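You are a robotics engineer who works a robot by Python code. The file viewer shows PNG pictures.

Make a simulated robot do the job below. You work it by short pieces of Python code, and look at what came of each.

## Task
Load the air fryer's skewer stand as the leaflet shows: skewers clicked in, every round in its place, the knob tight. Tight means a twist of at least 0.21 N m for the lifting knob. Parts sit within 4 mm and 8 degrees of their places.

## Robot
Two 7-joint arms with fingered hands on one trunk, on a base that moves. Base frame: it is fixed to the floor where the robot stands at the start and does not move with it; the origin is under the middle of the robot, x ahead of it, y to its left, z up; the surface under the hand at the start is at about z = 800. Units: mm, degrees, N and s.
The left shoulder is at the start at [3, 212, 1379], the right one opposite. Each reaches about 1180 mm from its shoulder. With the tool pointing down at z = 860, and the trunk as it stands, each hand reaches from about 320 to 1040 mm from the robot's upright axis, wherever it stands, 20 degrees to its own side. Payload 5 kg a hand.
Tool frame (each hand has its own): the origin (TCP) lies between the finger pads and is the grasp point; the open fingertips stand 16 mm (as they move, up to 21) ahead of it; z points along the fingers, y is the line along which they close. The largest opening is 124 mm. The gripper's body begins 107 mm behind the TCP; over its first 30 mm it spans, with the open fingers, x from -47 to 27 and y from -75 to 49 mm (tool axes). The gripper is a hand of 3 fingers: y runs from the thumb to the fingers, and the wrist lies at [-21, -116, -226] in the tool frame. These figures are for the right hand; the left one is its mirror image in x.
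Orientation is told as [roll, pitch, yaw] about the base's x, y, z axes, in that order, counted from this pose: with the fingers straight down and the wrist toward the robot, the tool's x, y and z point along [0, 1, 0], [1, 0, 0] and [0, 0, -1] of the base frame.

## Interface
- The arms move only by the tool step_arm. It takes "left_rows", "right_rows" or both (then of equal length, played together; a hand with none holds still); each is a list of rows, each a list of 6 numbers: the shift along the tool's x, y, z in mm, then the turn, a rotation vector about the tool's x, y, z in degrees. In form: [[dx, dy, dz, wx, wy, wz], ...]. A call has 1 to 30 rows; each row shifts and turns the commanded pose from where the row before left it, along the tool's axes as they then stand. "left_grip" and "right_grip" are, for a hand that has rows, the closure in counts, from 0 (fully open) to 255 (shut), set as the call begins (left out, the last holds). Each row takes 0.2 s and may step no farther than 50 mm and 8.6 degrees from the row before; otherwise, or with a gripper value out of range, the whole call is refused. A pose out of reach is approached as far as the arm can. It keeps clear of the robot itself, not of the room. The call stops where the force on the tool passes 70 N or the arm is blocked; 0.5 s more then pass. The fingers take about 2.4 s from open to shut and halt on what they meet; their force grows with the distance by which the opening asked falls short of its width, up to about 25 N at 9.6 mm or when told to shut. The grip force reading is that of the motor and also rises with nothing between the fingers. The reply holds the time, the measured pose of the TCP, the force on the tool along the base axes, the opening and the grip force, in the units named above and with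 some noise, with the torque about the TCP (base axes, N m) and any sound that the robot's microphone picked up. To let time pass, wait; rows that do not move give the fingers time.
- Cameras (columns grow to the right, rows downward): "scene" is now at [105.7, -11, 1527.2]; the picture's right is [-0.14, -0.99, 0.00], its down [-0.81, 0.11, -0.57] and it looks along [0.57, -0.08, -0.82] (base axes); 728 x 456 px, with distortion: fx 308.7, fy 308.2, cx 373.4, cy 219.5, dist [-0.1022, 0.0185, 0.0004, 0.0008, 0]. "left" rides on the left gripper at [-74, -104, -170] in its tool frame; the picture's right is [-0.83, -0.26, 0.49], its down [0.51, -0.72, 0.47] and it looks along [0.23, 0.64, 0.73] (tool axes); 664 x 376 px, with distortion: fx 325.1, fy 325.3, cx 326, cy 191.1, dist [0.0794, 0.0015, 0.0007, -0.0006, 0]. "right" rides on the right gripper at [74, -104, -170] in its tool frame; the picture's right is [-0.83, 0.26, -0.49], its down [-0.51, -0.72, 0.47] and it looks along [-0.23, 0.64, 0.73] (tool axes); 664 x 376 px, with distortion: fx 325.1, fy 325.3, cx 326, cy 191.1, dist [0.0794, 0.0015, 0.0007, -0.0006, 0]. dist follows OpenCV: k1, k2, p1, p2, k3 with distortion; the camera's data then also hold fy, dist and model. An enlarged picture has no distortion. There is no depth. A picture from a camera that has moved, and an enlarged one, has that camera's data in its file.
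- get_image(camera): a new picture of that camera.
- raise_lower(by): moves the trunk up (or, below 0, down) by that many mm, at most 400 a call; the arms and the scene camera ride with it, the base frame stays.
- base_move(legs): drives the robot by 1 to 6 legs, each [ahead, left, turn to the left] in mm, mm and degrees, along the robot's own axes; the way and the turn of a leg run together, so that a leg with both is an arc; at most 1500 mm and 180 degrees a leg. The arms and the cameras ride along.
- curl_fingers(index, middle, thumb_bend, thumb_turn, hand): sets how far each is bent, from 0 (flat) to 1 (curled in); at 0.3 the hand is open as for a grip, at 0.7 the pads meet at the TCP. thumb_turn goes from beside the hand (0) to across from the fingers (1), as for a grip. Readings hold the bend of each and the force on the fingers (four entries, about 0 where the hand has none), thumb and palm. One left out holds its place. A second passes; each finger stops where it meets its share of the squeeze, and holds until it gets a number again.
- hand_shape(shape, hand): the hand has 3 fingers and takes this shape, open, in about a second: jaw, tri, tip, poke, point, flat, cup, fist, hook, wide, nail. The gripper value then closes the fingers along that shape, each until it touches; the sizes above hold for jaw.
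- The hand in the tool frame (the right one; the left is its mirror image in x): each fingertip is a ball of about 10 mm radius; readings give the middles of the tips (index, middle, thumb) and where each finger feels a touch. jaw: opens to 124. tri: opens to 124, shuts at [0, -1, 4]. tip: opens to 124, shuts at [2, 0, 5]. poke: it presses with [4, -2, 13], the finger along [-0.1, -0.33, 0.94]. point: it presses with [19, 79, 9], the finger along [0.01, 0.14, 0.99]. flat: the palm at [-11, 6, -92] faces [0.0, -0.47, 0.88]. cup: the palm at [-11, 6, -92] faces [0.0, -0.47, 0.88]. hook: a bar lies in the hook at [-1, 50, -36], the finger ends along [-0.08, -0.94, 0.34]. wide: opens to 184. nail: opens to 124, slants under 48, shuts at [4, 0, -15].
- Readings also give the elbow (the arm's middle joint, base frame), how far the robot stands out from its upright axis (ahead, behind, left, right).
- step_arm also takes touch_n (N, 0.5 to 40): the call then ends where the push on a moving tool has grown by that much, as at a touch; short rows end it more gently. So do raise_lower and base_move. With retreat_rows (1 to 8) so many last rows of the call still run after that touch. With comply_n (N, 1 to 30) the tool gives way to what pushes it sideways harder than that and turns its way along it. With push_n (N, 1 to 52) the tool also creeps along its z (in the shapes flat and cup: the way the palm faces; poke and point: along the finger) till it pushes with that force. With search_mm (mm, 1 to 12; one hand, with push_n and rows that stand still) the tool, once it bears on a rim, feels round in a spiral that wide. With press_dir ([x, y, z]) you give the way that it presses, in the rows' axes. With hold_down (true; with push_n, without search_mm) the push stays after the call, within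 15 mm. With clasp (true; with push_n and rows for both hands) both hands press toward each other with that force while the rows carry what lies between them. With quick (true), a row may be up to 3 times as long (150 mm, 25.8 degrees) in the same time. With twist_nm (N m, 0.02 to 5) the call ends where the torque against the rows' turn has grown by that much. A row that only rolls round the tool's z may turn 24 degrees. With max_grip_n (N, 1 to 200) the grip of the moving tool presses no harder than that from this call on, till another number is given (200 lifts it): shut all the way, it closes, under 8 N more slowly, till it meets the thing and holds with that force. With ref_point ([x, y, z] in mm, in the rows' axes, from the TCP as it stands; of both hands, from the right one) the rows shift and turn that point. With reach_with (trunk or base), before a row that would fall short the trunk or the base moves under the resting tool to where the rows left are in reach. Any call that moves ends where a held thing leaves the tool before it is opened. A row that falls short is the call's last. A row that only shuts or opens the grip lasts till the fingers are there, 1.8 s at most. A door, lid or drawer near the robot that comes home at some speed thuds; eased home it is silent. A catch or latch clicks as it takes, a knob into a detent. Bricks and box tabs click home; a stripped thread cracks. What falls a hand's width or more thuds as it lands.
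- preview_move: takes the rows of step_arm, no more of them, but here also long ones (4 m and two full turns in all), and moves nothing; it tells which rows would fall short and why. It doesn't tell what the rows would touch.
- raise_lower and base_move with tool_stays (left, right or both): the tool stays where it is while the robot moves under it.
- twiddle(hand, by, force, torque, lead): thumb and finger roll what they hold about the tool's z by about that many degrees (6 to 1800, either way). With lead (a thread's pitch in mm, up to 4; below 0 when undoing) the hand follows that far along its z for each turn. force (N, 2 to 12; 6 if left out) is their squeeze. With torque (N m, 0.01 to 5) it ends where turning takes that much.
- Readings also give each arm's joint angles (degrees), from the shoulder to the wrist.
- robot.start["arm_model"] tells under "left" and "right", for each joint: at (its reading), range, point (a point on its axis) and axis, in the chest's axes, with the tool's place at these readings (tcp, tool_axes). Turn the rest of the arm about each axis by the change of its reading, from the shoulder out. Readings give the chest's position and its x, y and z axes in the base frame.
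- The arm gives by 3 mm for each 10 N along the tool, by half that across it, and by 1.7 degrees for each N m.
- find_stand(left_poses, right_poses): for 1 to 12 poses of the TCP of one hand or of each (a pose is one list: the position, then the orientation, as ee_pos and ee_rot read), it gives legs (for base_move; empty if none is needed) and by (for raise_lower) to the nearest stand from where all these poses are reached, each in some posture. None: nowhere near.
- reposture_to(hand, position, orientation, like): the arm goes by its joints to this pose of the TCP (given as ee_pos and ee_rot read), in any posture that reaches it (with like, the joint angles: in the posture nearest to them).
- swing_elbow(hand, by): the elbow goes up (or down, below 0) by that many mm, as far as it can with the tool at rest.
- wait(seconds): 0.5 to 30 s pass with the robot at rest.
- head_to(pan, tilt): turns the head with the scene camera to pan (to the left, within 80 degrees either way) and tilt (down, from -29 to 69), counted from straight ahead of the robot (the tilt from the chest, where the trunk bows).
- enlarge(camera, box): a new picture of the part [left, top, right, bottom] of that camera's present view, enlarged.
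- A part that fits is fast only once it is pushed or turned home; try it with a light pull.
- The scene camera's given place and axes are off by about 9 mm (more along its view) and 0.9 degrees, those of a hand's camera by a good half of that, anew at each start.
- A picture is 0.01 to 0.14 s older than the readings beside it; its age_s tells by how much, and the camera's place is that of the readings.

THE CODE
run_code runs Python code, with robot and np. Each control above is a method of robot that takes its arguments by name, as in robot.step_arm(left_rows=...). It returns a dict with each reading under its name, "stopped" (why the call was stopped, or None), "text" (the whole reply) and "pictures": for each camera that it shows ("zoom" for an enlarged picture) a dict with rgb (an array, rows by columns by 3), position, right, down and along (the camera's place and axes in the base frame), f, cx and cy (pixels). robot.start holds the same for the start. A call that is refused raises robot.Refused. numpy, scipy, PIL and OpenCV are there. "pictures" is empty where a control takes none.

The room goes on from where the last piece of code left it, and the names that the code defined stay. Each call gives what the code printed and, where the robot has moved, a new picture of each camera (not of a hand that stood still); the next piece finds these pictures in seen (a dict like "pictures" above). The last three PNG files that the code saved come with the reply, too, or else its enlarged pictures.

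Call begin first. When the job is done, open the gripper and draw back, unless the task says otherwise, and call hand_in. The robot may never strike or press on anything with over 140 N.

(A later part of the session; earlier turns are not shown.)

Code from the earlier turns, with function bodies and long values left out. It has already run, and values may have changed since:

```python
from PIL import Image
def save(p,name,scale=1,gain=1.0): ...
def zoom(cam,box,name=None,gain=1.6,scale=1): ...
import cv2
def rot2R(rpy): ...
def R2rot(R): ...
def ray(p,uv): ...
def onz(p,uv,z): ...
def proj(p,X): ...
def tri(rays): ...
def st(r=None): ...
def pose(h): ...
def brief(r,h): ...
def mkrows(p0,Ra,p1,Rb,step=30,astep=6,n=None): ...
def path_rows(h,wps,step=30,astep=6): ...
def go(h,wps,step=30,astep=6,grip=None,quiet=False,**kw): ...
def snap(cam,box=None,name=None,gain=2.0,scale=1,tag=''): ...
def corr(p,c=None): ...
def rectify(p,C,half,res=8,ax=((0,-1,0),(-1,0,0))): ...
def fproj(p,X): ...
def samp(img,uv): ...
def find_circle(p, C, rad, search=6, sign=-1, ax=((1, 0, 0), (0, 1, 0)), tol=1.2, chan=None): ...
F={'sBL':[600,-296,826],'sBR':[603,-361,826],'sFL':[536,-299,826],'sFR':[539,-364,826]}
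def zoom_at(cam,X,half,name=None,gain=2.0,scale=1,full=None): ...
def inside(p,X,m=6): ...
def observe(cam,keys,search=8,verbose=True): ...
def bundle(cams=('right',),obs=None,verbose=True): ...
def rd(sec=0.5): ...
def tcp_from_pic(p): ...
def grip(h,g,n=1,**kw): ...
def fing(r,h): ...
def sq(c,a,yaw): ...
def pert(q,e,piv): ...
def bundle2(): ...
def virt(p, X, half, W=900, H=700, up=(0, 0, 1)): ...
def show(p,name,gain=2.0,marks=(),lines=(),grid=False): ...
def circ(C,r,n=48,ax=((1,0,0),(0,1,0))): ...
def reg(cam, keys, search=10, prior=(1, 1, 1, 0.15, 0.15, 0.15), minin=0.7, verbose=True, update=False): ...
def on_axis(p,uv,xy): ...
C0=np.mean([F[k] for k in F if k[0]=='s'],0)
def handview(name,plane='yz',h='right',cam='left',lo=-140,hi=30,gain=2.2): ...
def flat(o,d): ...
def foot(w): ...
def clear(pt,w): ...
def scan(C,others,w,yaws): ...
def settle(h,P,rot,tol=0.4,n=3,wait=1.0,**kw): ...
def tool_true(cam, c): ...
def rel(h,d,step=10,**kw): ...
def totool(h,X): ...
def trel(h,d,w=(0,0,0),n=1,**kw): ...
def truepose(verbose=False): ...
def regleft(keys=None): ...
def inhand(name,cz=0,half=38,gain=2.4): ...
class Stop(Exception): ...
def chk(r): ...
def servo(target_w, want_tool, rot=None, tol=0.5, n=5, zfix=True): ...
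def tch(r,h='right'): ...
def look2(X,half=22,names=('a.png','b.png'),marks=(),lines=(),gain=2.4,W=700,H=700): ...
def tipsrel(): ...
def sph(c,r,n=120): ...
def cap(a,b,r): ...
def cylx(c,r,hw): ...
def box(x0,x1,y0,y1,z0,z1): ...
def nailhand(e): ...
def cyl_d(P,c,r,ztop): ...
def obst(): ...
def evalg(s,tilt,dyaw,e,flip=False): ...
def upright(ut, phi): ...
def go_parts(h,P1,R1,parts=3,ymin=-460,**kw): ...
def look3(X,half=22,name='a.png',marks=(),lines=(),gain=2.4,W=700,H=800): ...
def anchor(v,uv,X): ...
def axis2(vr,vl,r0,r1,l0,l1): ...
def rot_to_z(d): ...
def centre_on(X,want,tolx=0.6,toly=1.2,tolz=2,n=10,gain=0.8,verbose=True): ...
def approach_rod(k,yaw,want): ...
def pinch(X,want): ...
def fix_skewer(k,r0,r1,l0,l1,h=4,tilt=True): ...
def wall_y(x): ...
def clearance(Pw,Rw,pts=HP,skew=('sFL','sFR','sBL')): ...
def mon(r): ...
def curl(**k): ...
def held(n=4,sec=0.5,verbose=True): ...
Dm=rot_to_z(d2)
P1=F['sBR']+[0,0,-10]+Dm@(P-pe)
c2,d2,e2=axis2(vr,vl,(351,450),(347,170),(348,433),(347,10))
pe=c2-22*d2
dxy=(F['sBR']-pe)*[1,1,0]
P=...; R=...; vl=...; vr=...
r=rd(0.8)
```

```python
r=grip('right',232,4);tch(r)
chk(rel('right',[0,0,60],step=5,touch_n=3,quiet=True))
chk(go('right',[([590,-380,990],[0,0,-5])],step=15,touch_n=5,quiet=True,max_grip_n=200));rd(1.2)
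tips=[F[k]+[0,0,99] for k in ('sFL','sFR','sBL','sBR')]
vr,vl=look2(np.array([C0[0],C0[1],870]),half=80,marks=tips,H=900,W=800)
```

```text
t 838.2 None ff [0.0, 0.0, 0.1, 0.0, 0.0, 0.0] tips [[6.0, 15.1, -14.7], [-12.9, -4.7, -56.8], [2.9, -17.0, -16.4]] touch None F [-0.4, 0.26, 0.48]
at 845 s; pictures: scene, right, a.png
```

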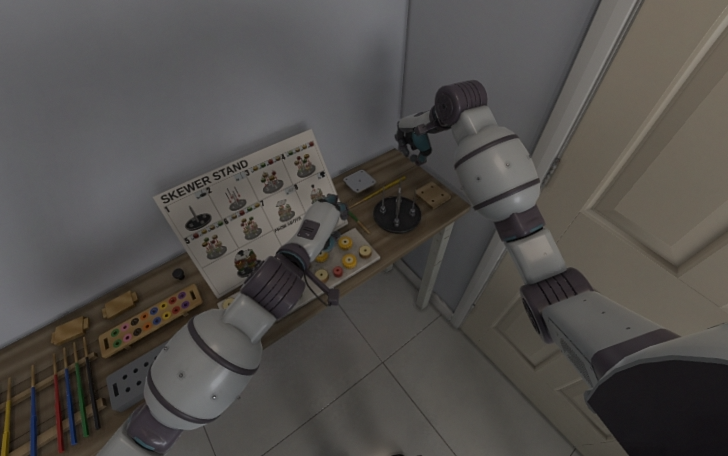

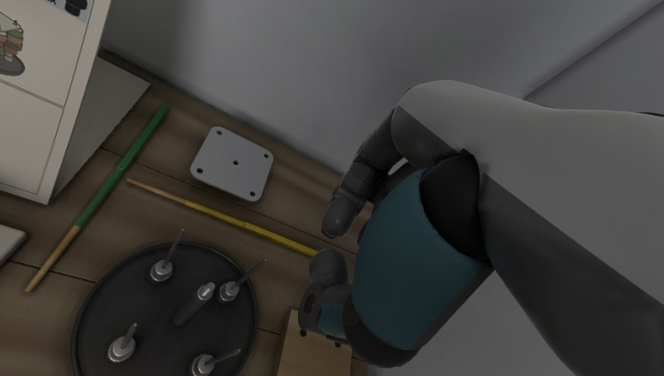

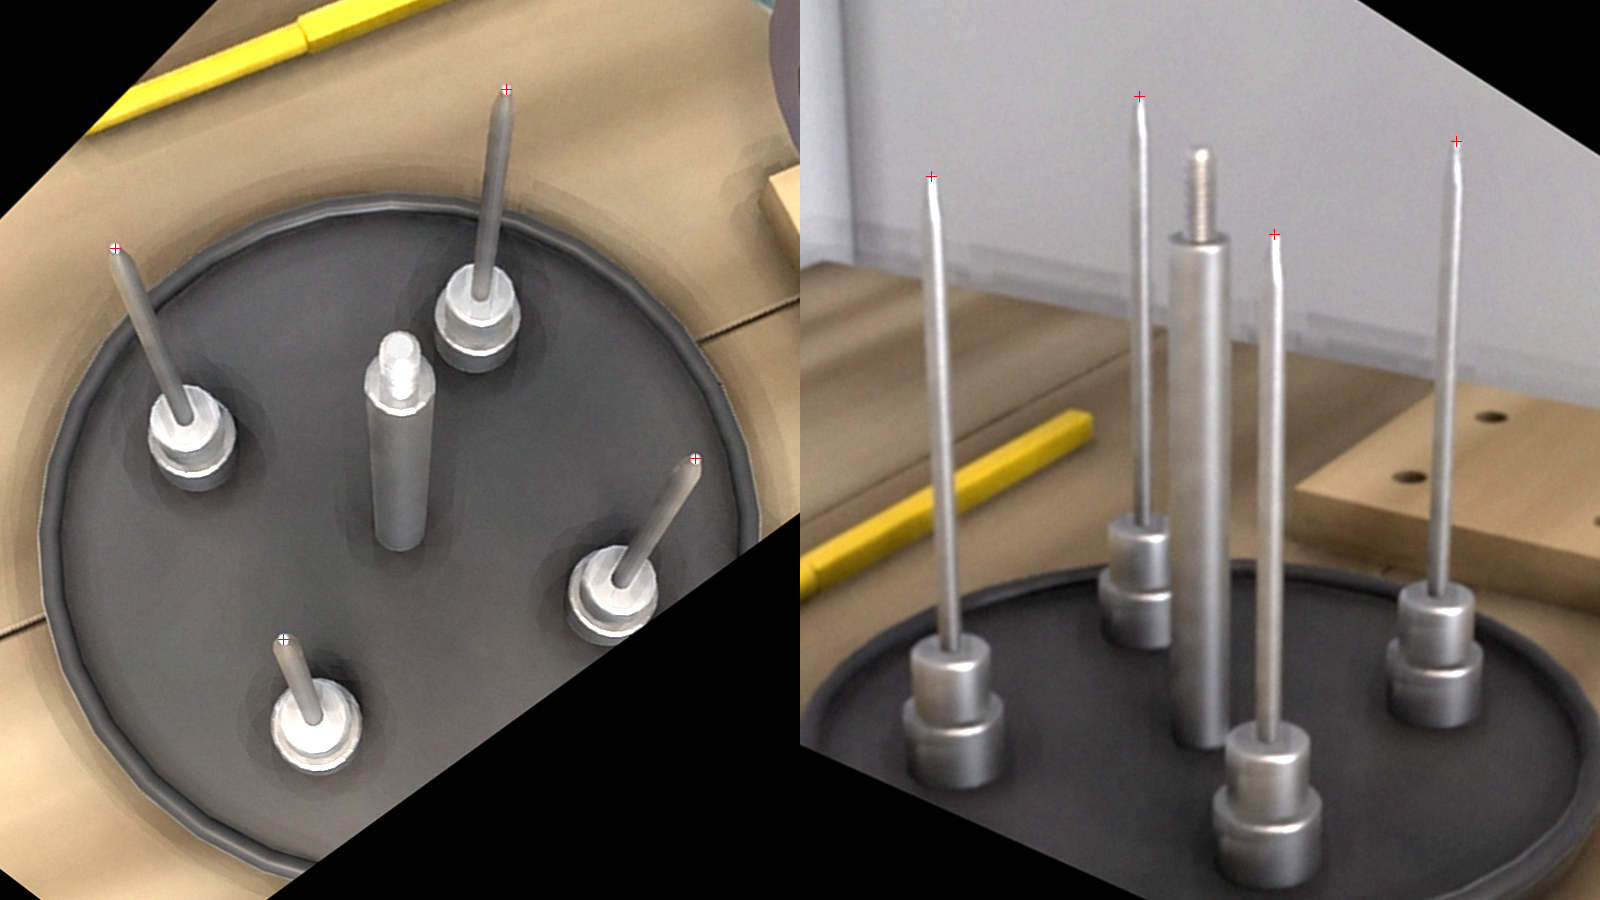

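```python
chk(go('left',[([570,50,1010],[0,-10,-40]),([574,247,1060],[0,0,-25]),([540,500,1060],[0,0,0])],step=30,astep=6))
r=st(robot.hand_shape(shape='tri',hand='right'));r=grip('right',150,4);fing(r,'right')
r=st(robot.head_to(pan=10,tilt=48));rd(1)
p=zoom_at('scene',np.array([[530,-190,820],[530,230,820],[600,20,820]]),40,name='a.png',gain=1.7)
p2=zoom_at('scene',np.array([[625,-185,805],[625,230,805],[775,-185,1055],[775,230,1055]]),10,name='b.png',gain=1.7)
```

```text
t=849.9 stop=None pos=[539.6, 499.4, 1057.6] rot=[0.0, 0.2, -0.2] F=[-0.2, 0.3, 0.7] T=[0.03, 0.0, 0.02] w=28.2 ff=0.1 elbow=[76.9, 751.6, 1131.7]
   extra {"left joints allow a turn about the tool's z of": [230.0, -90.0]}
  t 853.4 tri w 51.3 ff 0.1 [0.0, 0.1, 0.1, 0.0, 0.0, 0.0] tips [[11.9, 34.7, 4.8], [-12.9, 35.6, 4.9], [-0.5, -36.8, 3.7]] bend [0.54, 0.54, 0.54, 1.0] {'left_mean force': [-0.02, -0.07, 0.05], 'right_mean force': [0.06, -0.03, 0.04], "right joints allow a turn about the tool's z of": [150.0, -180.0]}
at 856 s; pictures: scene, right, left, a.png, b.png
```

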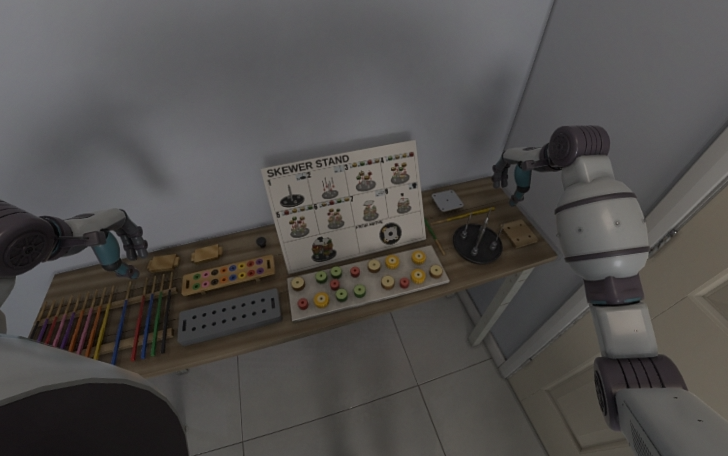

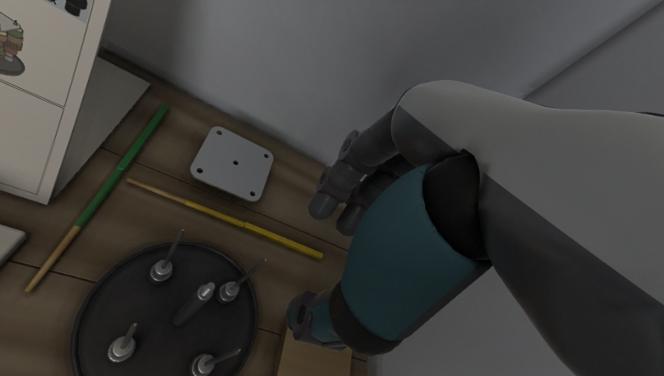

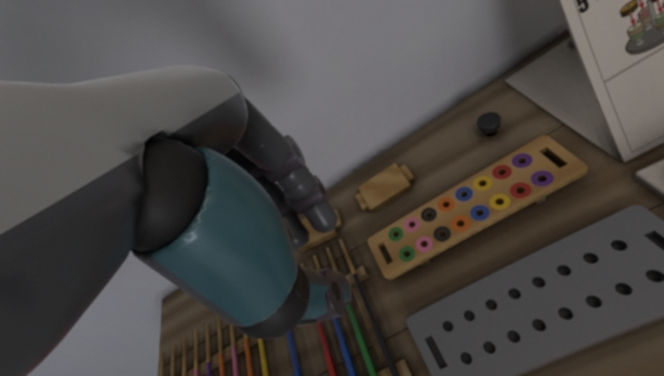

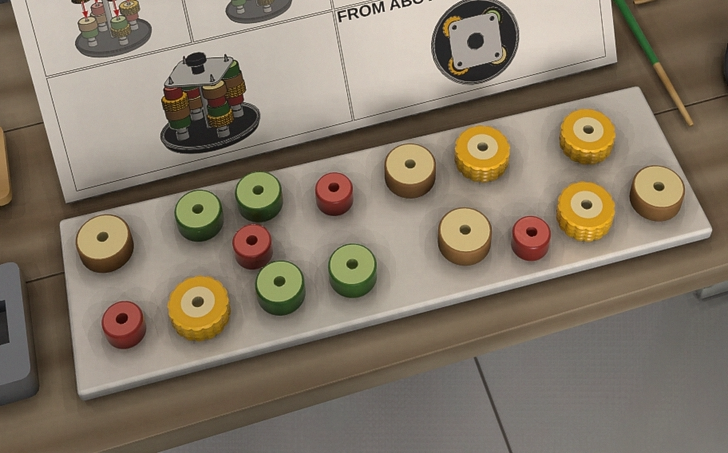

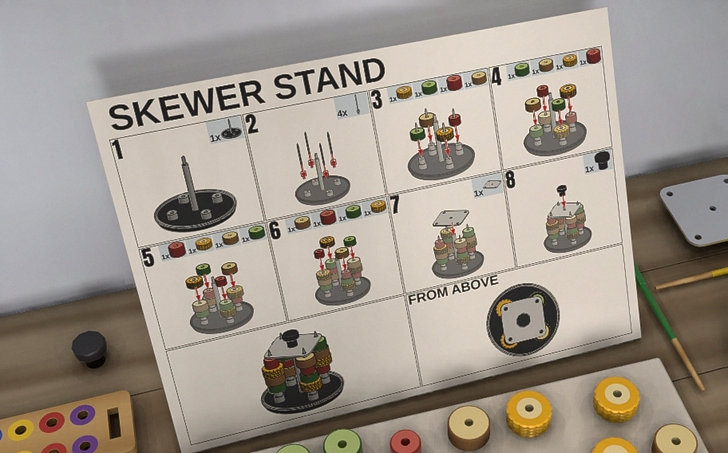

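```python
a=snap('scene',[345,150,425,200],'a.png',gain=1.7,scale=2)
b=snap('scene',[272,195,356,240],'b.png',gain=1.7,scale=2)
c_=snap('scene',[300,215,412,268],'c.png',gain=1.7,scale=2)
```

```text
at 856 s; pictures: a.png, b.png, c.png
```

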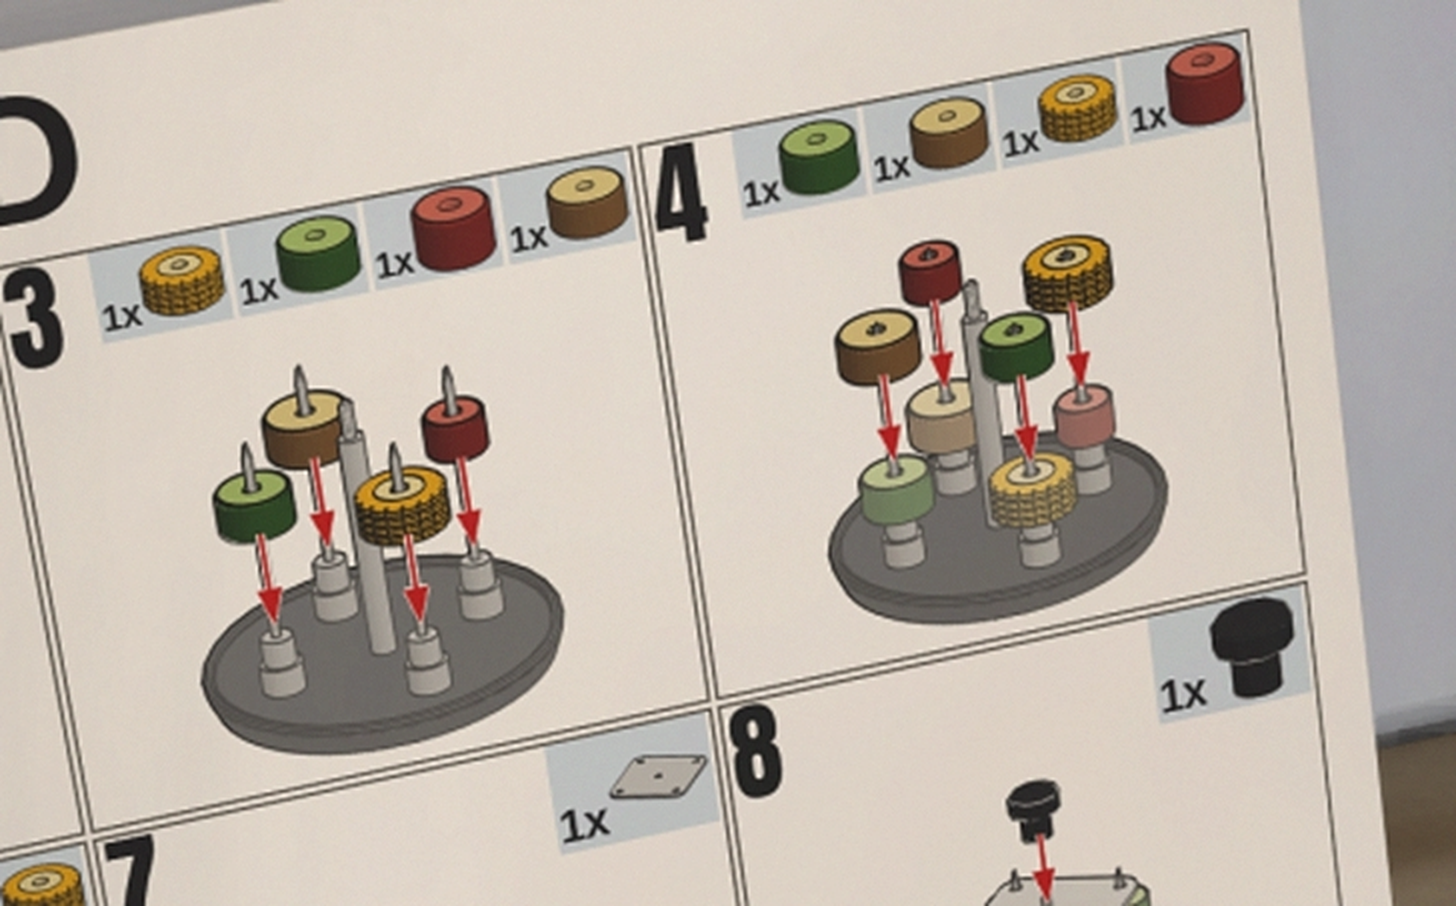

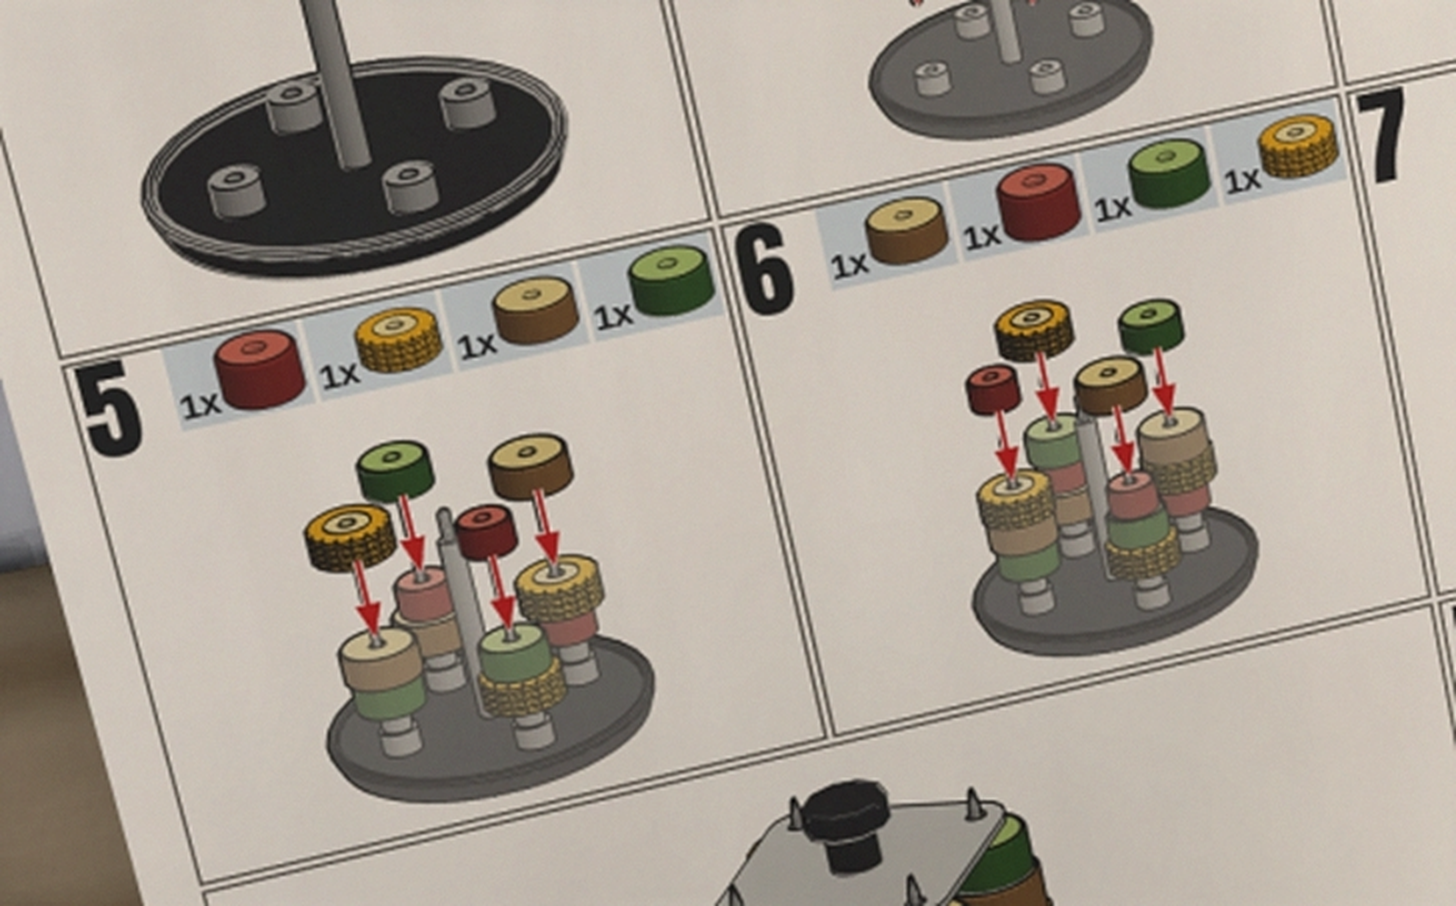

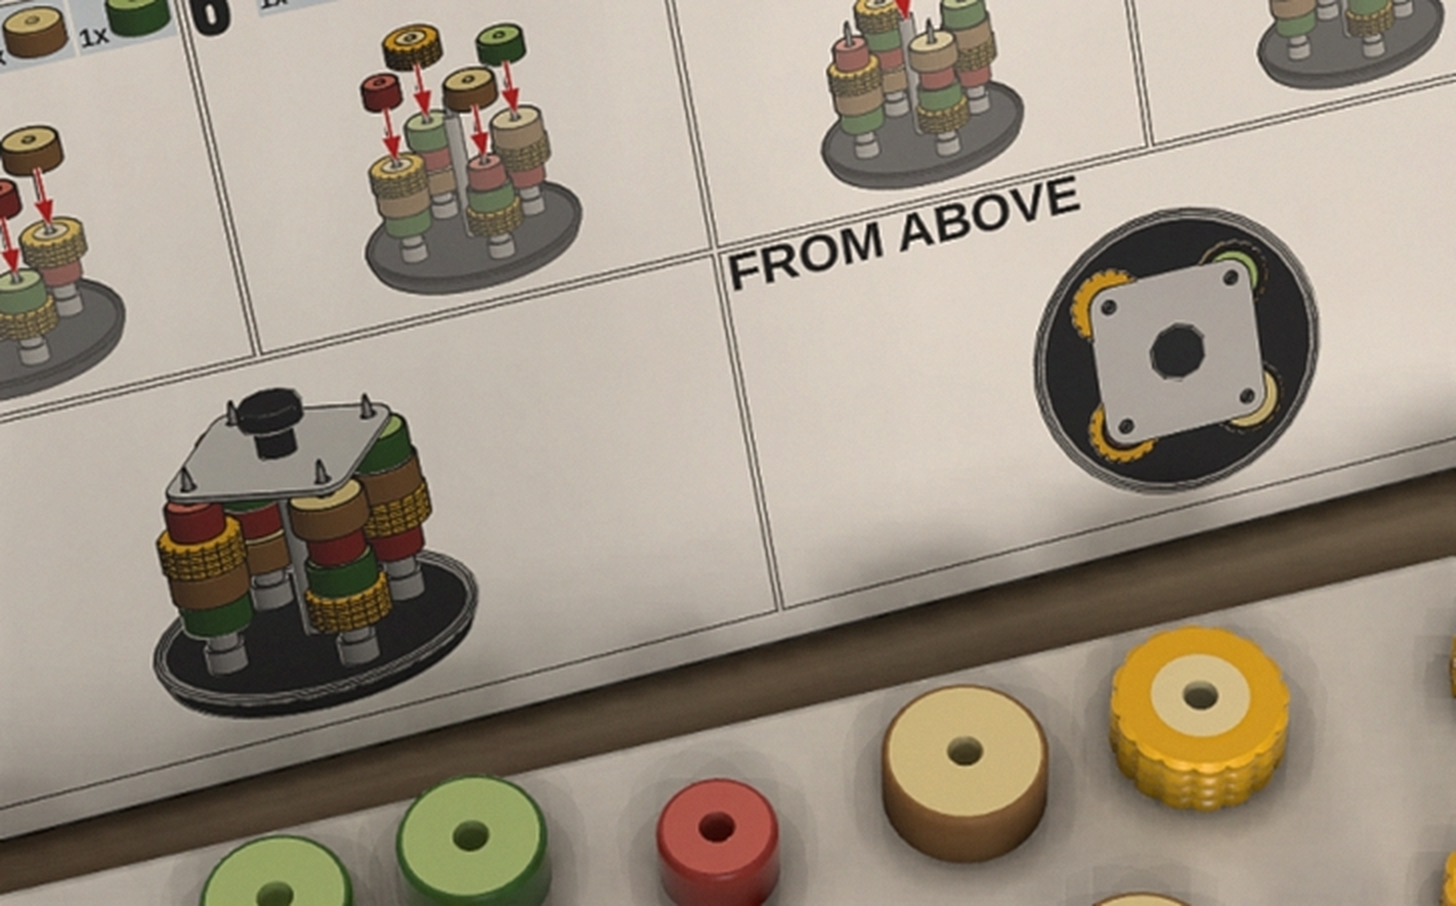

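```python
RN={'b1':(562,202),'b2':(565,-8),'b3':(506,-29),'b4':(504,-166),'g1':(568,138),'g2':(571,97),'g3':(501,96),'g4':(501,48),
    'r1':(560,47),'r2':(534,108),'r3':(501,196),'r4':(494,-71),'y1':(566,-61),'y2':(561,-137),'y3':(500,148),'y4':(504,-114)}
RN={k:np.array([v[0],v[1],830.]) for k,v in RN.items()}
SV=[]
for P in [(560,-250,975),(570,-130,940),(570,-10,940),(570,100,940)]:
    chk(go('right',[(P,[0,0,0])],step=25,astep=6,quiet=True));r=rd(1.3);print(r['right_elbow'],r['right_joint angles'])
    full=snap('right');ob={}
    for k,X in RN.items():
        uv=fproj(corr(full),X)[0]
        if 15<uv[0]<335 and 15<uv[1]<361: ob[k]=zoom_at('right',X,22,full=full)
    SV.append((full,ob));print(list(ob))
ims=[show(corr(f),None,2.2,marks=list(RN.values())) for f,_ in SV]
Image.fromarray(np.vstack([np.hstack(ims[:2]),np.hstack(ims[2:])])).save('a.png')
```

```text
[58.9, -269.2, 983.1] [32.3, 18.8, -18.5, 107.1, 28.2, -86.7, 2.1]
['b4', 'y1', 'y2', 'y4']
[69.8, -209.2, 952.7] [29.2, 12.1, -27.0, 109.4, 17.8, -86.1, 9.0]
['b2', 'b3', 'r1', 'y1', 'y2']
[100.3, -217.2, 972.1] [35.0, 12.4, -44.2, 111.5, 14.9, -87.3, 26.0]
['b2', 'g1', 'g2', 'g3', 'g4', 'r1', 'r2', 'y1']
[142.8, -171.0, 973.3] [37.5, 5.6, -54.3, 109.0, 8.2, -90.4, 35.0]
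['b1', 'g1', 'g2', 'r1', 'r2', 'r3']
at 867 s; pictures: scene, right, a.png
```

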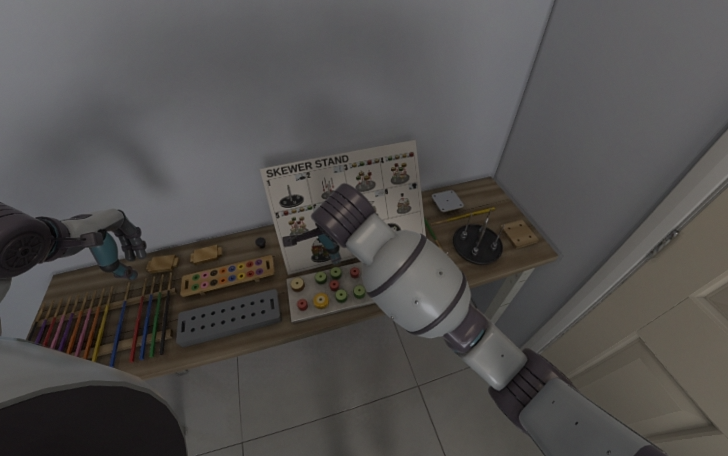

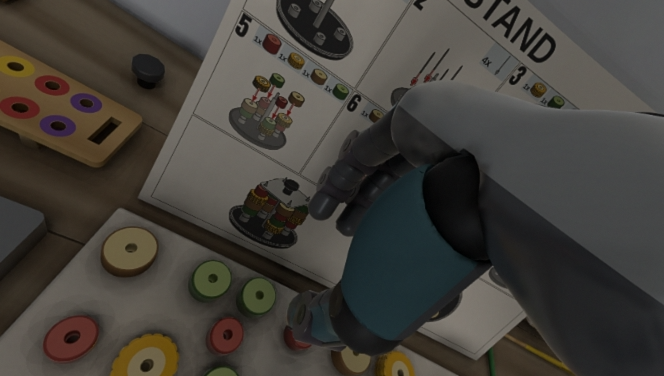

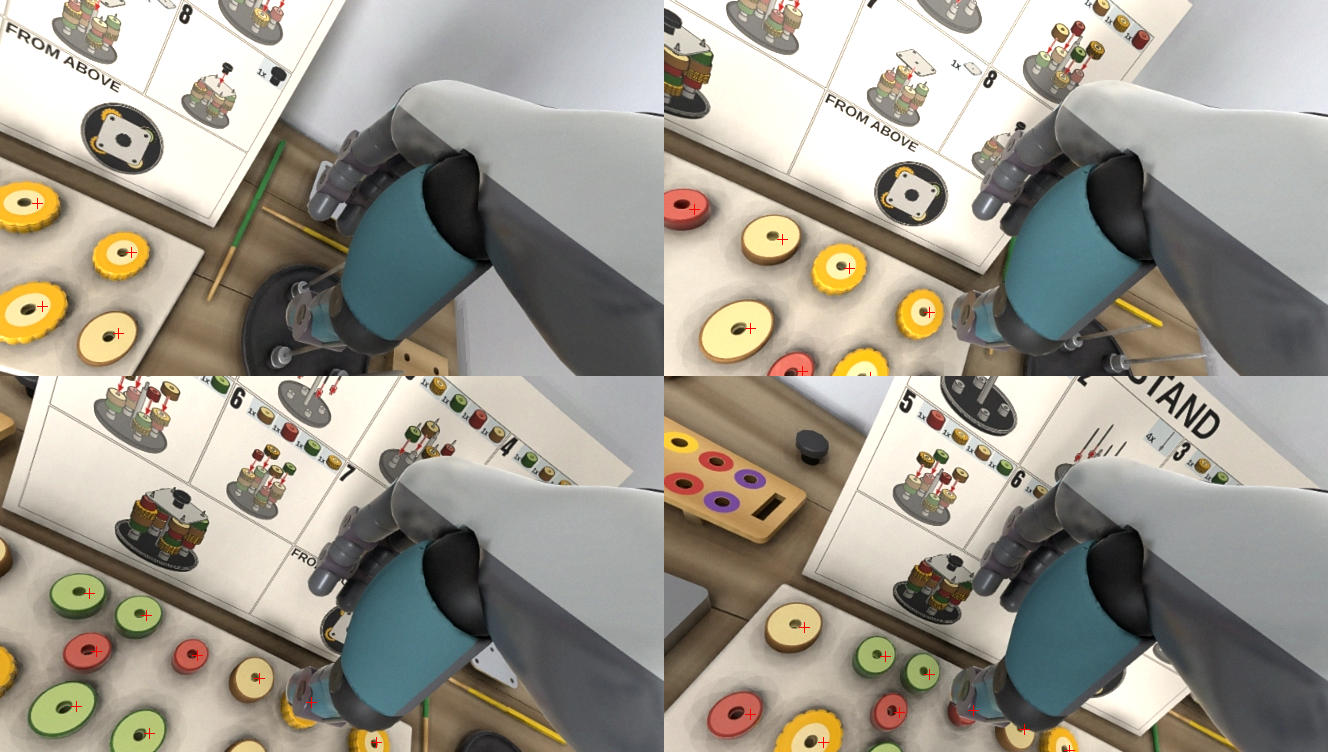

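```python
for P in [(510,110,940),(510,0,940),(510,-110,940),(510,-210,975)]:
    chk(go('right',[(P,[0,0,0])],step=25,astep=6,quiet=True));r=rd(1.3)
    full=snap('right');ob={}
    for k,X in RN.items():
        uv=fproj(corr(full),X)[0]
        if 15<uv[0]<290 and 15<uv[1]<361: ob[k]=zoom_at('right',X,22,full=full)
    SV.append((full,ob))
def hole(q,X,search=9):
    return find_circle(q,X,3.5,search=search,sign=1,tol=0.9,chan=lambda im:np.log(im.sum(2)+10)*50)
OB={k:[] for k in RN}
for i,(f,ob) in enumerate(SV):
    for k,z in ob.items():
        q=corr(z)
        try: C,rad,inl=hole(q,RN[k]+[0,5,0])
        except Exception as e: continue
        if inl>0.6 and 2.8<rad<4.2: OB[k].append((i,ray(q,fproj(q,C)[0]),C,rad,inl))
for k,o in OB.items():
    if len(o)>1:
        X,e=tri([a[1] for a in o]);print(k,X,np.round(e,1),[a[0] for a in o],np.round([a[3] for a in o],2),np.round([a[4] for a in o],2))
    else: print(k,[(a[0],a[2:]) for a in o])
```

```text
b1 [562.1  209.5  827.69] [0.5 0.4 0.2] [3, 4, 5] [3.84 3.13 3.11] [1.   0.9  0.89]
b2 [562.68  -3.15 831.66] [1.3 0.7 1.5 1.1] [1, 2, 6, 7] [3.59 3.3  3.15 3.2 ] [0.69 0.79 0.93 0.9 ]
b3 [504.37 -23.52 829.7 ] [0.5 0.5] [1, 7] [3.59 3.72] [0.69 0.69]
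b4 [ 499.27 -162.23  839.12] [0.3 0.3] [0, 7] [3.25 3.24] [0.81 0.69]
g1 [567.19 145.08 827.39] [0.6 0.4 0.8] [2, 4, 5] [3.81 3.11 3.84] [0.96 0.9  0.86]
g2 [570.37 102.44 829.17] [0.8 0.7 0.8 1.3] [2, 3, 5, 6] [3.85 3.75 3.83 3.11] [0.97 0.81 0.92 0.79]
g3 [498.88 102.03 828.3 ] [0.7 0.1 0.7] [2, 4, 5] [3.68 3.82 3.84] [0.89 0.79 1.  ]
g4 [497.27  52.98 832.53] [0.6 0.6] [2, 6] [3.25 3.72] [0.65 0.75]
r1 [558.37  52.91 829.87] [1.5 0.3 1.3] [1, 5, 6] [3.82 3.12 3.1 ] [0.78 0.82 0.97]
r2 [533.45 113.71 828.64] [0.7 0.4 0.3 0.7] [2, 3, 4, 5] [3.82 3.84 3.81 3.82] [0.99 0.9  0.9  0.94]
r3 [499.92 203.84 826.27] [0.3 0.3] [3, 4] [3.67 3.84] [0.86 1.  ]
r4 [(7, (array([491.44, -66.38, 830.  ]), np.float64(3.6203313853756534), np.float64(0.7083333333333334)))]
y1 [563.94 -55.39 829.51] [0.9 0.7 1.1 1.3] [0, 1, 6, 7] [3.26 3.25 3.17 3.22] [0.81 0.71 0.81 0.86]
y2 [ 558.35 -132.52  830.59] [1.  0.6 0.9] [0, 1, 7] [3.25 3.25 3.25] [0.81 0.86 0.79]
y3 [497.84 155.76 829.36] [0.4 0.4] [4, 5] [3.2  3.81] [0.83 0.9 ]
y4 [ 500.37 -109.15  829.72] [0.7 0.7 1.4] [0, 6, 7] [3.23 3.22 3.24] [0.78 0.86 0.81]
at 878 s; pictures: scene, right, 2614_zoom.png, 2615_zoom.png, 2616_zoom.png
```

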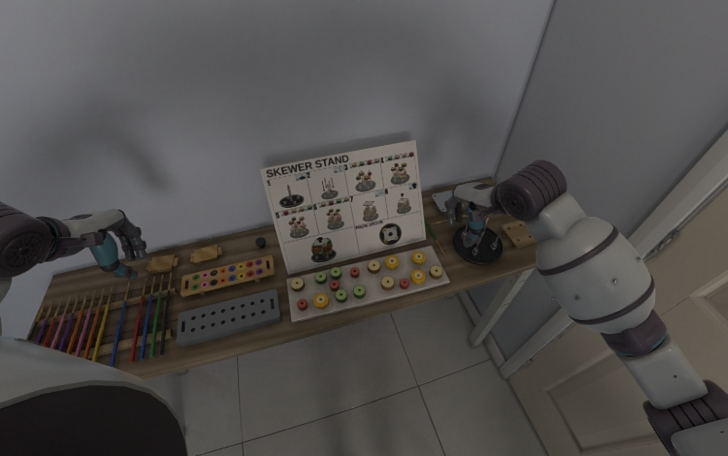

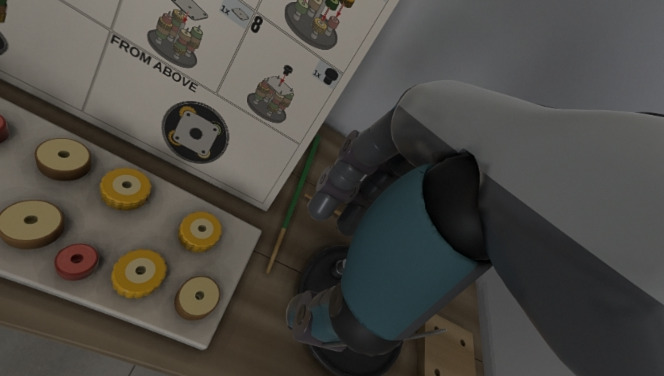

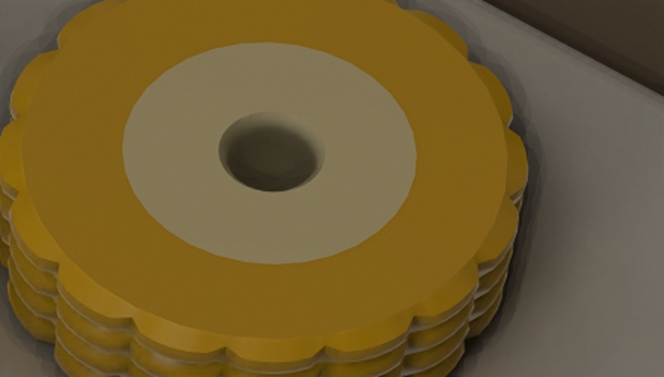

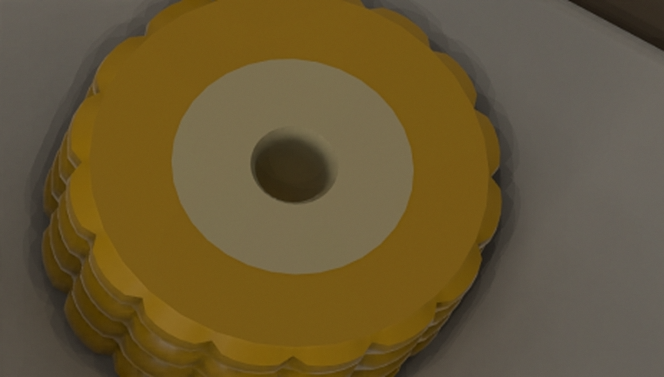

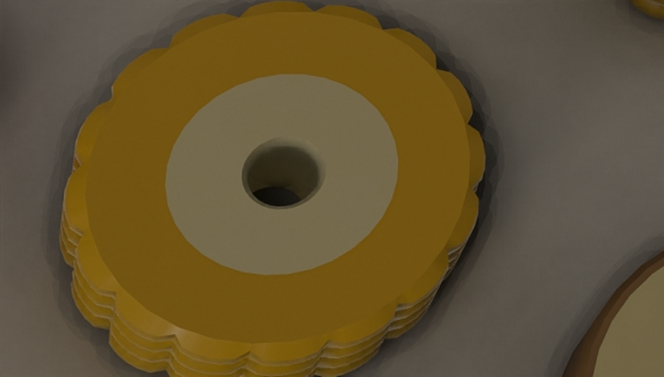

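```python
for k,o in OB.items():
    P=[oo+dd*(829.5-oo[2])/dd[2] for _,(oo,dd),*_ in o];RN[k]=np.mean(P,0)
import matplotlib
matplotlib.use('Agg')
ims=[]
for k,i in [('y4',7),('b3',7),('g3',5),('r2',5)]:
    q=corr(SV[i][1][k]);o=[a for a in OB[k] if a[0]==i][0];oo,dd=o[1];C=oo+dd*(829.5-oo[2])/dd[2]
    im=np.clip(rectify(q,C,25,res=10).astype(float)*2,0,255).astype(np.uint8).copy()
    for rr in (5,10,15,20): cv2.circle(im,(250,250),rr*10,(0,0,255),1)
    ims.append(im)
Image.fromarray(np.vstack([np.hstack(ims[:2]),np.hstack(ims[2:])])).save('a.png')
```

```text
Traceback (most recent call last):
  File "code111", line 4, in <module>
    import matplotlib
ModuleNotFoundError: No module named 'matplotlib'
at 878 s; pictures: none, as the robot has not moved
```

```python
ims=[]
for k,i in [('y4',7),('b3',7),('g3',5),('r2',5)]:
    q=corr(SV[i][1][k]);o=[a for a in OB[k] if a[0]==i][0];oo,dd=o[1];C=oo+dd*(829.5-oo[2])/dd[2]
    im=np.clip(rectify(q,C,25,res=10).astype(float)*2,0,255).astype(np.uint8).copy()
    for rr in (5,10,15,20): cv2.circle(im,(250,250),rr*10,(0,0,255),1)
    ims.append(im)
Image.fromarray(np.vstack([np.hstack(ims[:2]),np.hstack(ims[2:])])).save('a.png')
print({k:v.round(1).tolist() for k,v in RN.items()})
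```

```text
{'b1': [561.2, 209.1, 829.5], 'b2': [563.6, -2.8, 829.5], 'b3': [504.4, -23.5, 829.5], 'b4': [501.4, -162.3, 829.5], 'g1': [566.2, 144.8, 829.5], 'g2': [570.2, 102.3, 829.5], 'g3': [498.6, 102.0, 829.5], 'g4': [497.9, 53.4, 829.5], 'r1': [558.5, 53.0, 829.5], 'r2': [533.2, 113.7, 829.5], 'r3': [499.2, 203.5, 829.5], 'r4': [491.6, -66.2, 829.5], 'y1': [563.9, -55.4, 829.5], 'y2': [558.8, -132.6, 829.5], 'y3': [497.8, 155.8, 829.5], 'y4': [500.4, -109.1, 829.5]}
at 878 s; pictures: a.png
```

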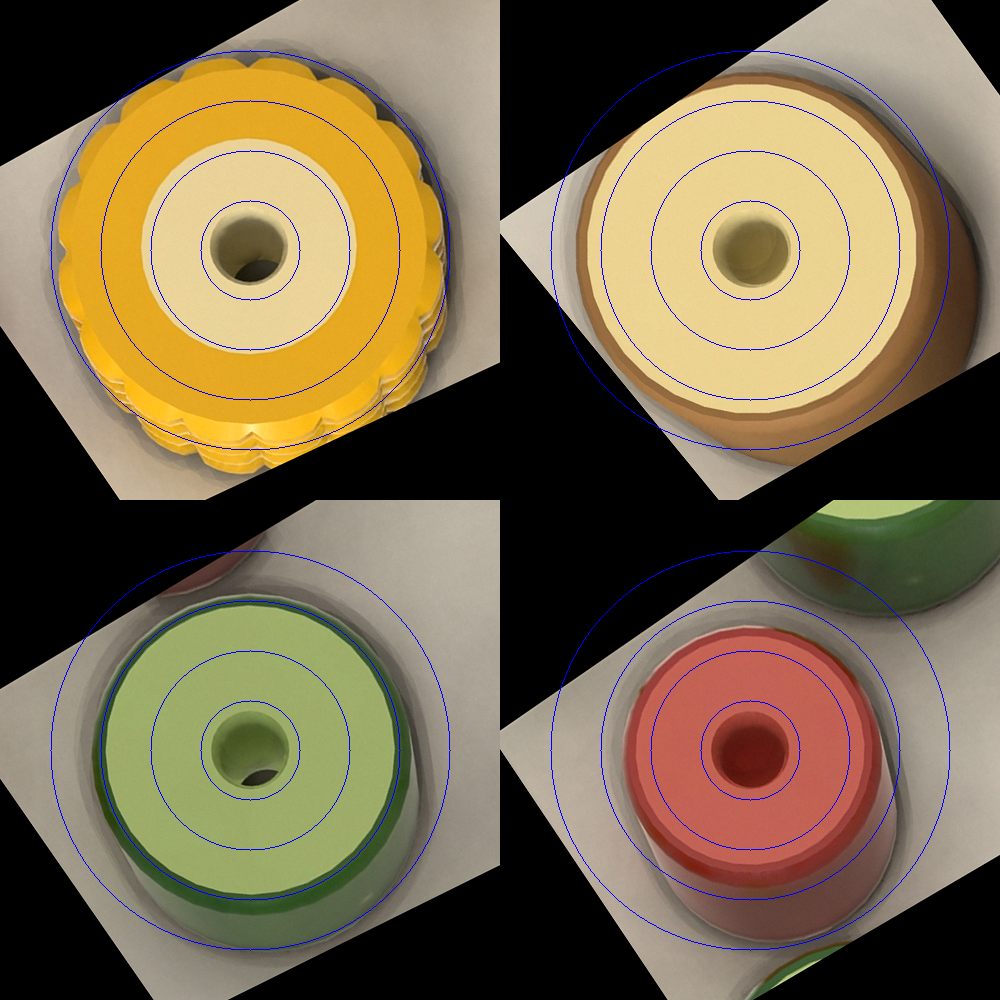

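```python
RR={'y':19.5,'b':18,'g':16,'r':13}; RT={'y':10.7,'b':16.4,'g':14.4,'r':11.4}
CH={'y':lambda im:im[...,2],'b':lambda im:im[...,1],'g':lambda im:im[...,0]*.5+im[...,1]*.5,'r':lambda im:im[...,0]*.5+im[...,1]}
def topfit(q,X,c,search=4,ax=((1,0,0),(0,1,0))): return find_circle(q,X,RT[c],search=search,sign=-1,tol=0.9,chan=CH[c],ax=ax)
def wclose(c):
    r=RR[c];return r+10+np.sqrt((r+8.3)**2-12.4**2)-20.7
def cnt(w): return int(round(255-w/0.486))
LEFT=set(RN)
GC=np.array([-0.5,1.7,0])
def pick_clear(k,yaw,extra=13):
    R=rot2R([0,0,yaw]);h=(wclose(k[0])+extra+20.7)/2
    B=[((-0.5,-h-0.8),12),((-0.5,-h-6),11),((11.9,h-0.8),10),((-12.9,h-0.8),10),((11.9,h+4),9),((-12.9,h+4),9)]
    P=RN[k]-R@GC;m=30
    for (x,y),rb in B:
        W=P+R@np.array([x,y,0])
        for j in LEFT-{k}: m=min(m,np.linalg.norm((W-RN[j])[:2])-rb-RR[j[0]])
    return m
YAW={'sFR':-42.3,'sBL':-42.3,'sFL':47.7,'sBR':47.7}
def choose(c,sk):
    best=None
    for k in sorted(LEFT):
        if k[0]!=c: continue
        for yaw in range(-45,46,5):
            m=pick_clear(k,yaw);s=min(m,9)-0.02*abs(yaw-YAW[sk])-0.002*RN[k][1]
            if best is None or s>best[0]: best=(s,k,yaw,m)
    return best[1:]
PLAN=[('y','sFR'),('b','sBL'),('g','sFL'),('r','sBR'),('g','sFR'),('r','sBL'),('b','sFL'),('y','sBR'),('r','sFR'),('g','sBL'),('y','sFL'),('b','sBR'),('b','sFR'),('y','sBL'),('r','sFL'),('g','sBR')]
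sv=set(LEFT)
for c,sk in PLAN:
    k,yaw,m=choose(c,sk);print(c,sk,k,yaw,round(m,1));LEFT.remove(k)
LEFT=sv
k,yaw,m=choose('y','sFR');R=rot2R([0,0,yaw]);P=RN[k]-R@GC
chk(go('right',[([P[0],P[1],960],R),([P[0],P[1],865],R)],step=25,astep=7,grip=cnt(wclose('y')+13),quiet=True));r=rd(1.0);fing(r,'right')
q=corr(zoom_at('right',RN[k],26));C,rad,inl=topfit(q,RN[k],'y');print(C-RN[k],rad,inl)
show(q,'a.png',2.0,lines=[circ(C,rad)])
```

```text
y sFR y1 20 9.6
b sBL b4 -35 11.7
g sFL g4 0 8.7
r sBR r1 5 10.6
g sFR g1 5 3.2
r sBL r3 5 8.5
b sFL b1 45 12.8
y sBR y2 45 27.5
r sFR r4 0 4.4
g sBL g2 40 9.5
y sFL y4 45 26.0
b sBR b2 -20 11.6
b sFR b3 -40 30
y sBL y3 5 9.6
r sFL r2 -45 7.2
g sBR g3 45 30
  t 881.2 tri w 47.7 ff 0.1 [0.1, 0.0, 0.1, 0.0, 0.1, 0.0] tips [[11.6, 33.3, 5.6], [-12.8, 32.8, 3.9], [-0.2, -34.4, 4.1]] bend [0.55, 0.55, 0.55, 1.0] {'left_mean force': [0.0, -0.21, 0.09], 'right_mean force': [0.34, 0.05, 0.32]}
[ 0.18 -1.22  0.  ] 10.793377811495985 1.0
at 881 s; pictures: scene, right, a.png
```

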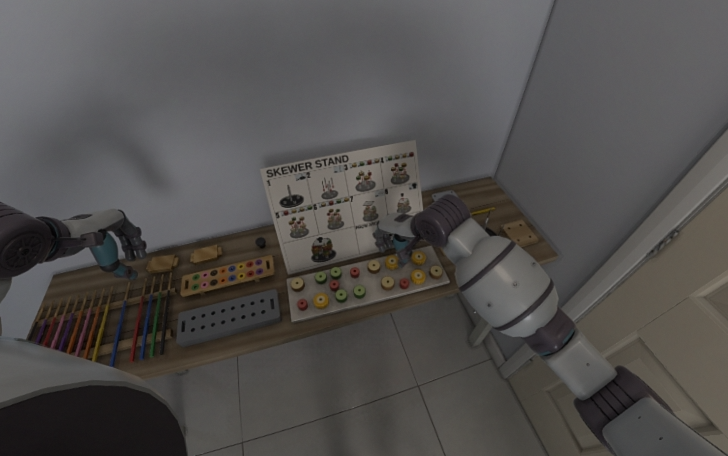

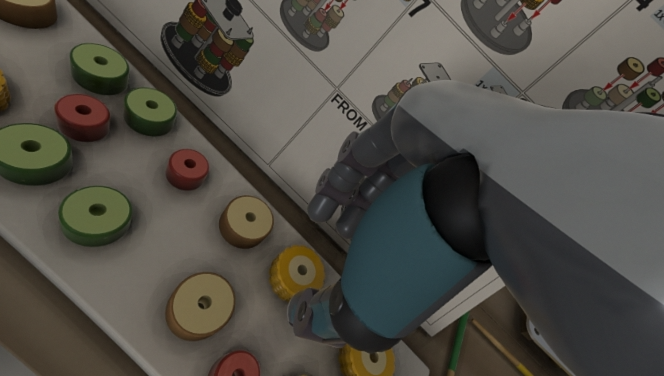

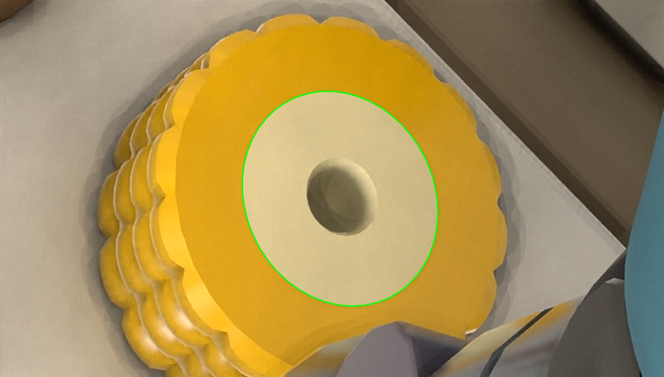

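```python
P=C-R@GC
chk(go('right',[([P[0],P[1],834],R)],step=5,touch_n=2.5,quiet=True))
r=go('right',[([P[0],P[1],818],R)],step=1,touch_n=2.0);r=rd(0.6);tch(r);print(r['right_ee_pos'])
```

```text
t=885.2 stop=stopped in row 8 (right hand): the force on the tool changed by as much as was asked; the commanded pose now lies on the row's line, as far along as the tool got pos=[562.5, -58.1, 828.1] rot=[-0.1, -0.1, 20.2] F=[-0.4, -0.4, 1.1] T=[-0.01, 0.04, 0.02] w=47.7 ff=0.1 elbow=[54.0, -283.8, 986.7]
   extra {'right_touch': [None, None, [6.4, -39.2, 16.1]], "right joints allow a turn about the tool's z of": [130.0, -190.0], 'stopped in row 8 (right hand)': "the force on the tool changed by as much as was asked; the commanded pose now lies on the row's line, as far along as the tool got"}
  t 885.8 None ff [0.1, 0.0, 0.0, 0.1, 0.3, 0.1] tips [[11.6, 33.3, 5.6], [-12.8, 32.8, 3.9], [-0.2, -34.4, 4.1]] touch None F [-0.02, 0.13, -0.05] 
[562.5, -58.1, 828.1]
at 886 s; pictures: scene, right
```

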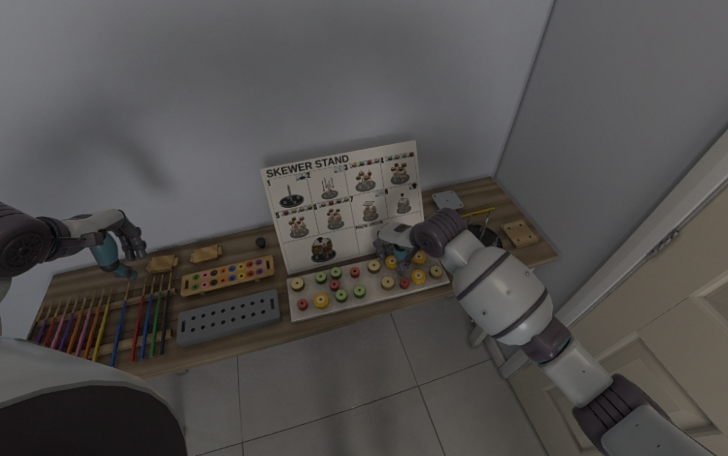

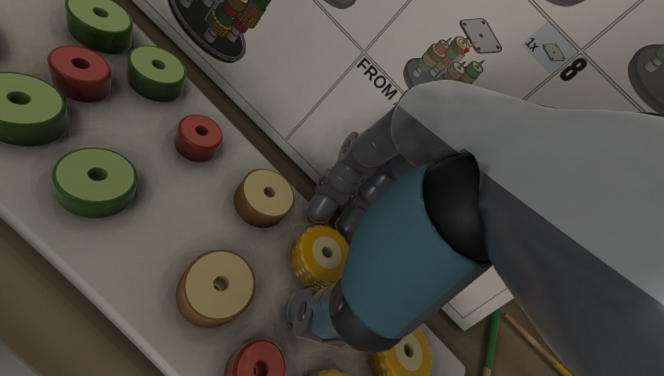

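```python
chk(rel('right',[0,0,1],quiet=True))
r=grip('right',255,6,max_grip_n=8);tch(r);r=rd(0.5);tch(r);zg=pose('right')[0][2];print(zg)
chk(rel('right',[0,0,12],step=4,quiet=True));chk(rel('right',[0,0,40],step=15,quiet=True));r=rd(1);tch(r)
def inhand(c,ztop,name=None):
    P,R=pose('right');X=P+R@(GC+[0,0,ztop])
    q=corr(zoom_at('right',X,26));C,rad,inl=topfit(q,X,c,ax=(R[:,0],R[:,1]))
    try: Ch,rh,ih=find_circle(q,C,3.7,search=1,sign=1,tol=0.7,ax=(R[:,0],R[:,1]))
    except Exception: Ch,rh,ih=C,0,0
    if name: show(q,name,2.0,lines=[circ(C,rad,ax=(R[:,0],R[:,1]))])
    o=R.T@(C-P);print('  in hand',o,'rad',round(rad,2),round(inl,2),'hole',R.T@(Ch-P),round(rh,2),round(ih,2))
    return o,rad,inl
o,rad,inl=inhand('y',zg-829.5,'a.png')
```

```text
t 888.5 None ff [3.6, 2.3, 0.0, 0.0, 5.6, 0.1] tips [[11.1, 25.7, 5.2], [-11.8, 23.9, 3.7], [-0.4, -25.7, 3.4]] touch [[8.6, 17.9, 5.0], [-6.8, 18.0, 3.7], [1.2, -17.3, 3.5]] F [-0.13, -0.18, 0.02] 
  t 889.0 None ff [4.1, 2.8, 0.0, 0.0, 6.4, 0.0] tips [[11.1, 25.7, 5.2], [-11.8, 23.9, 3.7], [0.6, -25.1, 3.7]] touch [[8.6, 17.9, 5.8], [-6.6, 18.5, 4.2], [0.9, -16.8, 2.2]] F [-0.04, 0.19, 0.02] 
830.0
  t 891.9 None ff [4.6, 3.3, 0.1, 0.0, 7.4, 0.0] tips [[11.1, 25.7, 5.2], [-11.8, 23.9, 3.7], [0.6, -25.1, 3.7]] touch [[9.3, 18.5, 4.9], [-6.5, 17.4, 4.1], [1.2, -16.9, 2.9]] F [-0.01, -0.24, -0.17] 
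  in hand [-0.52  2.47  0.5 ] rad 10.77 1.0 hole [-0.54  2.49  0.5 ] 3.89 0.69
at 892 s; pictures: scene, right, a.png
```

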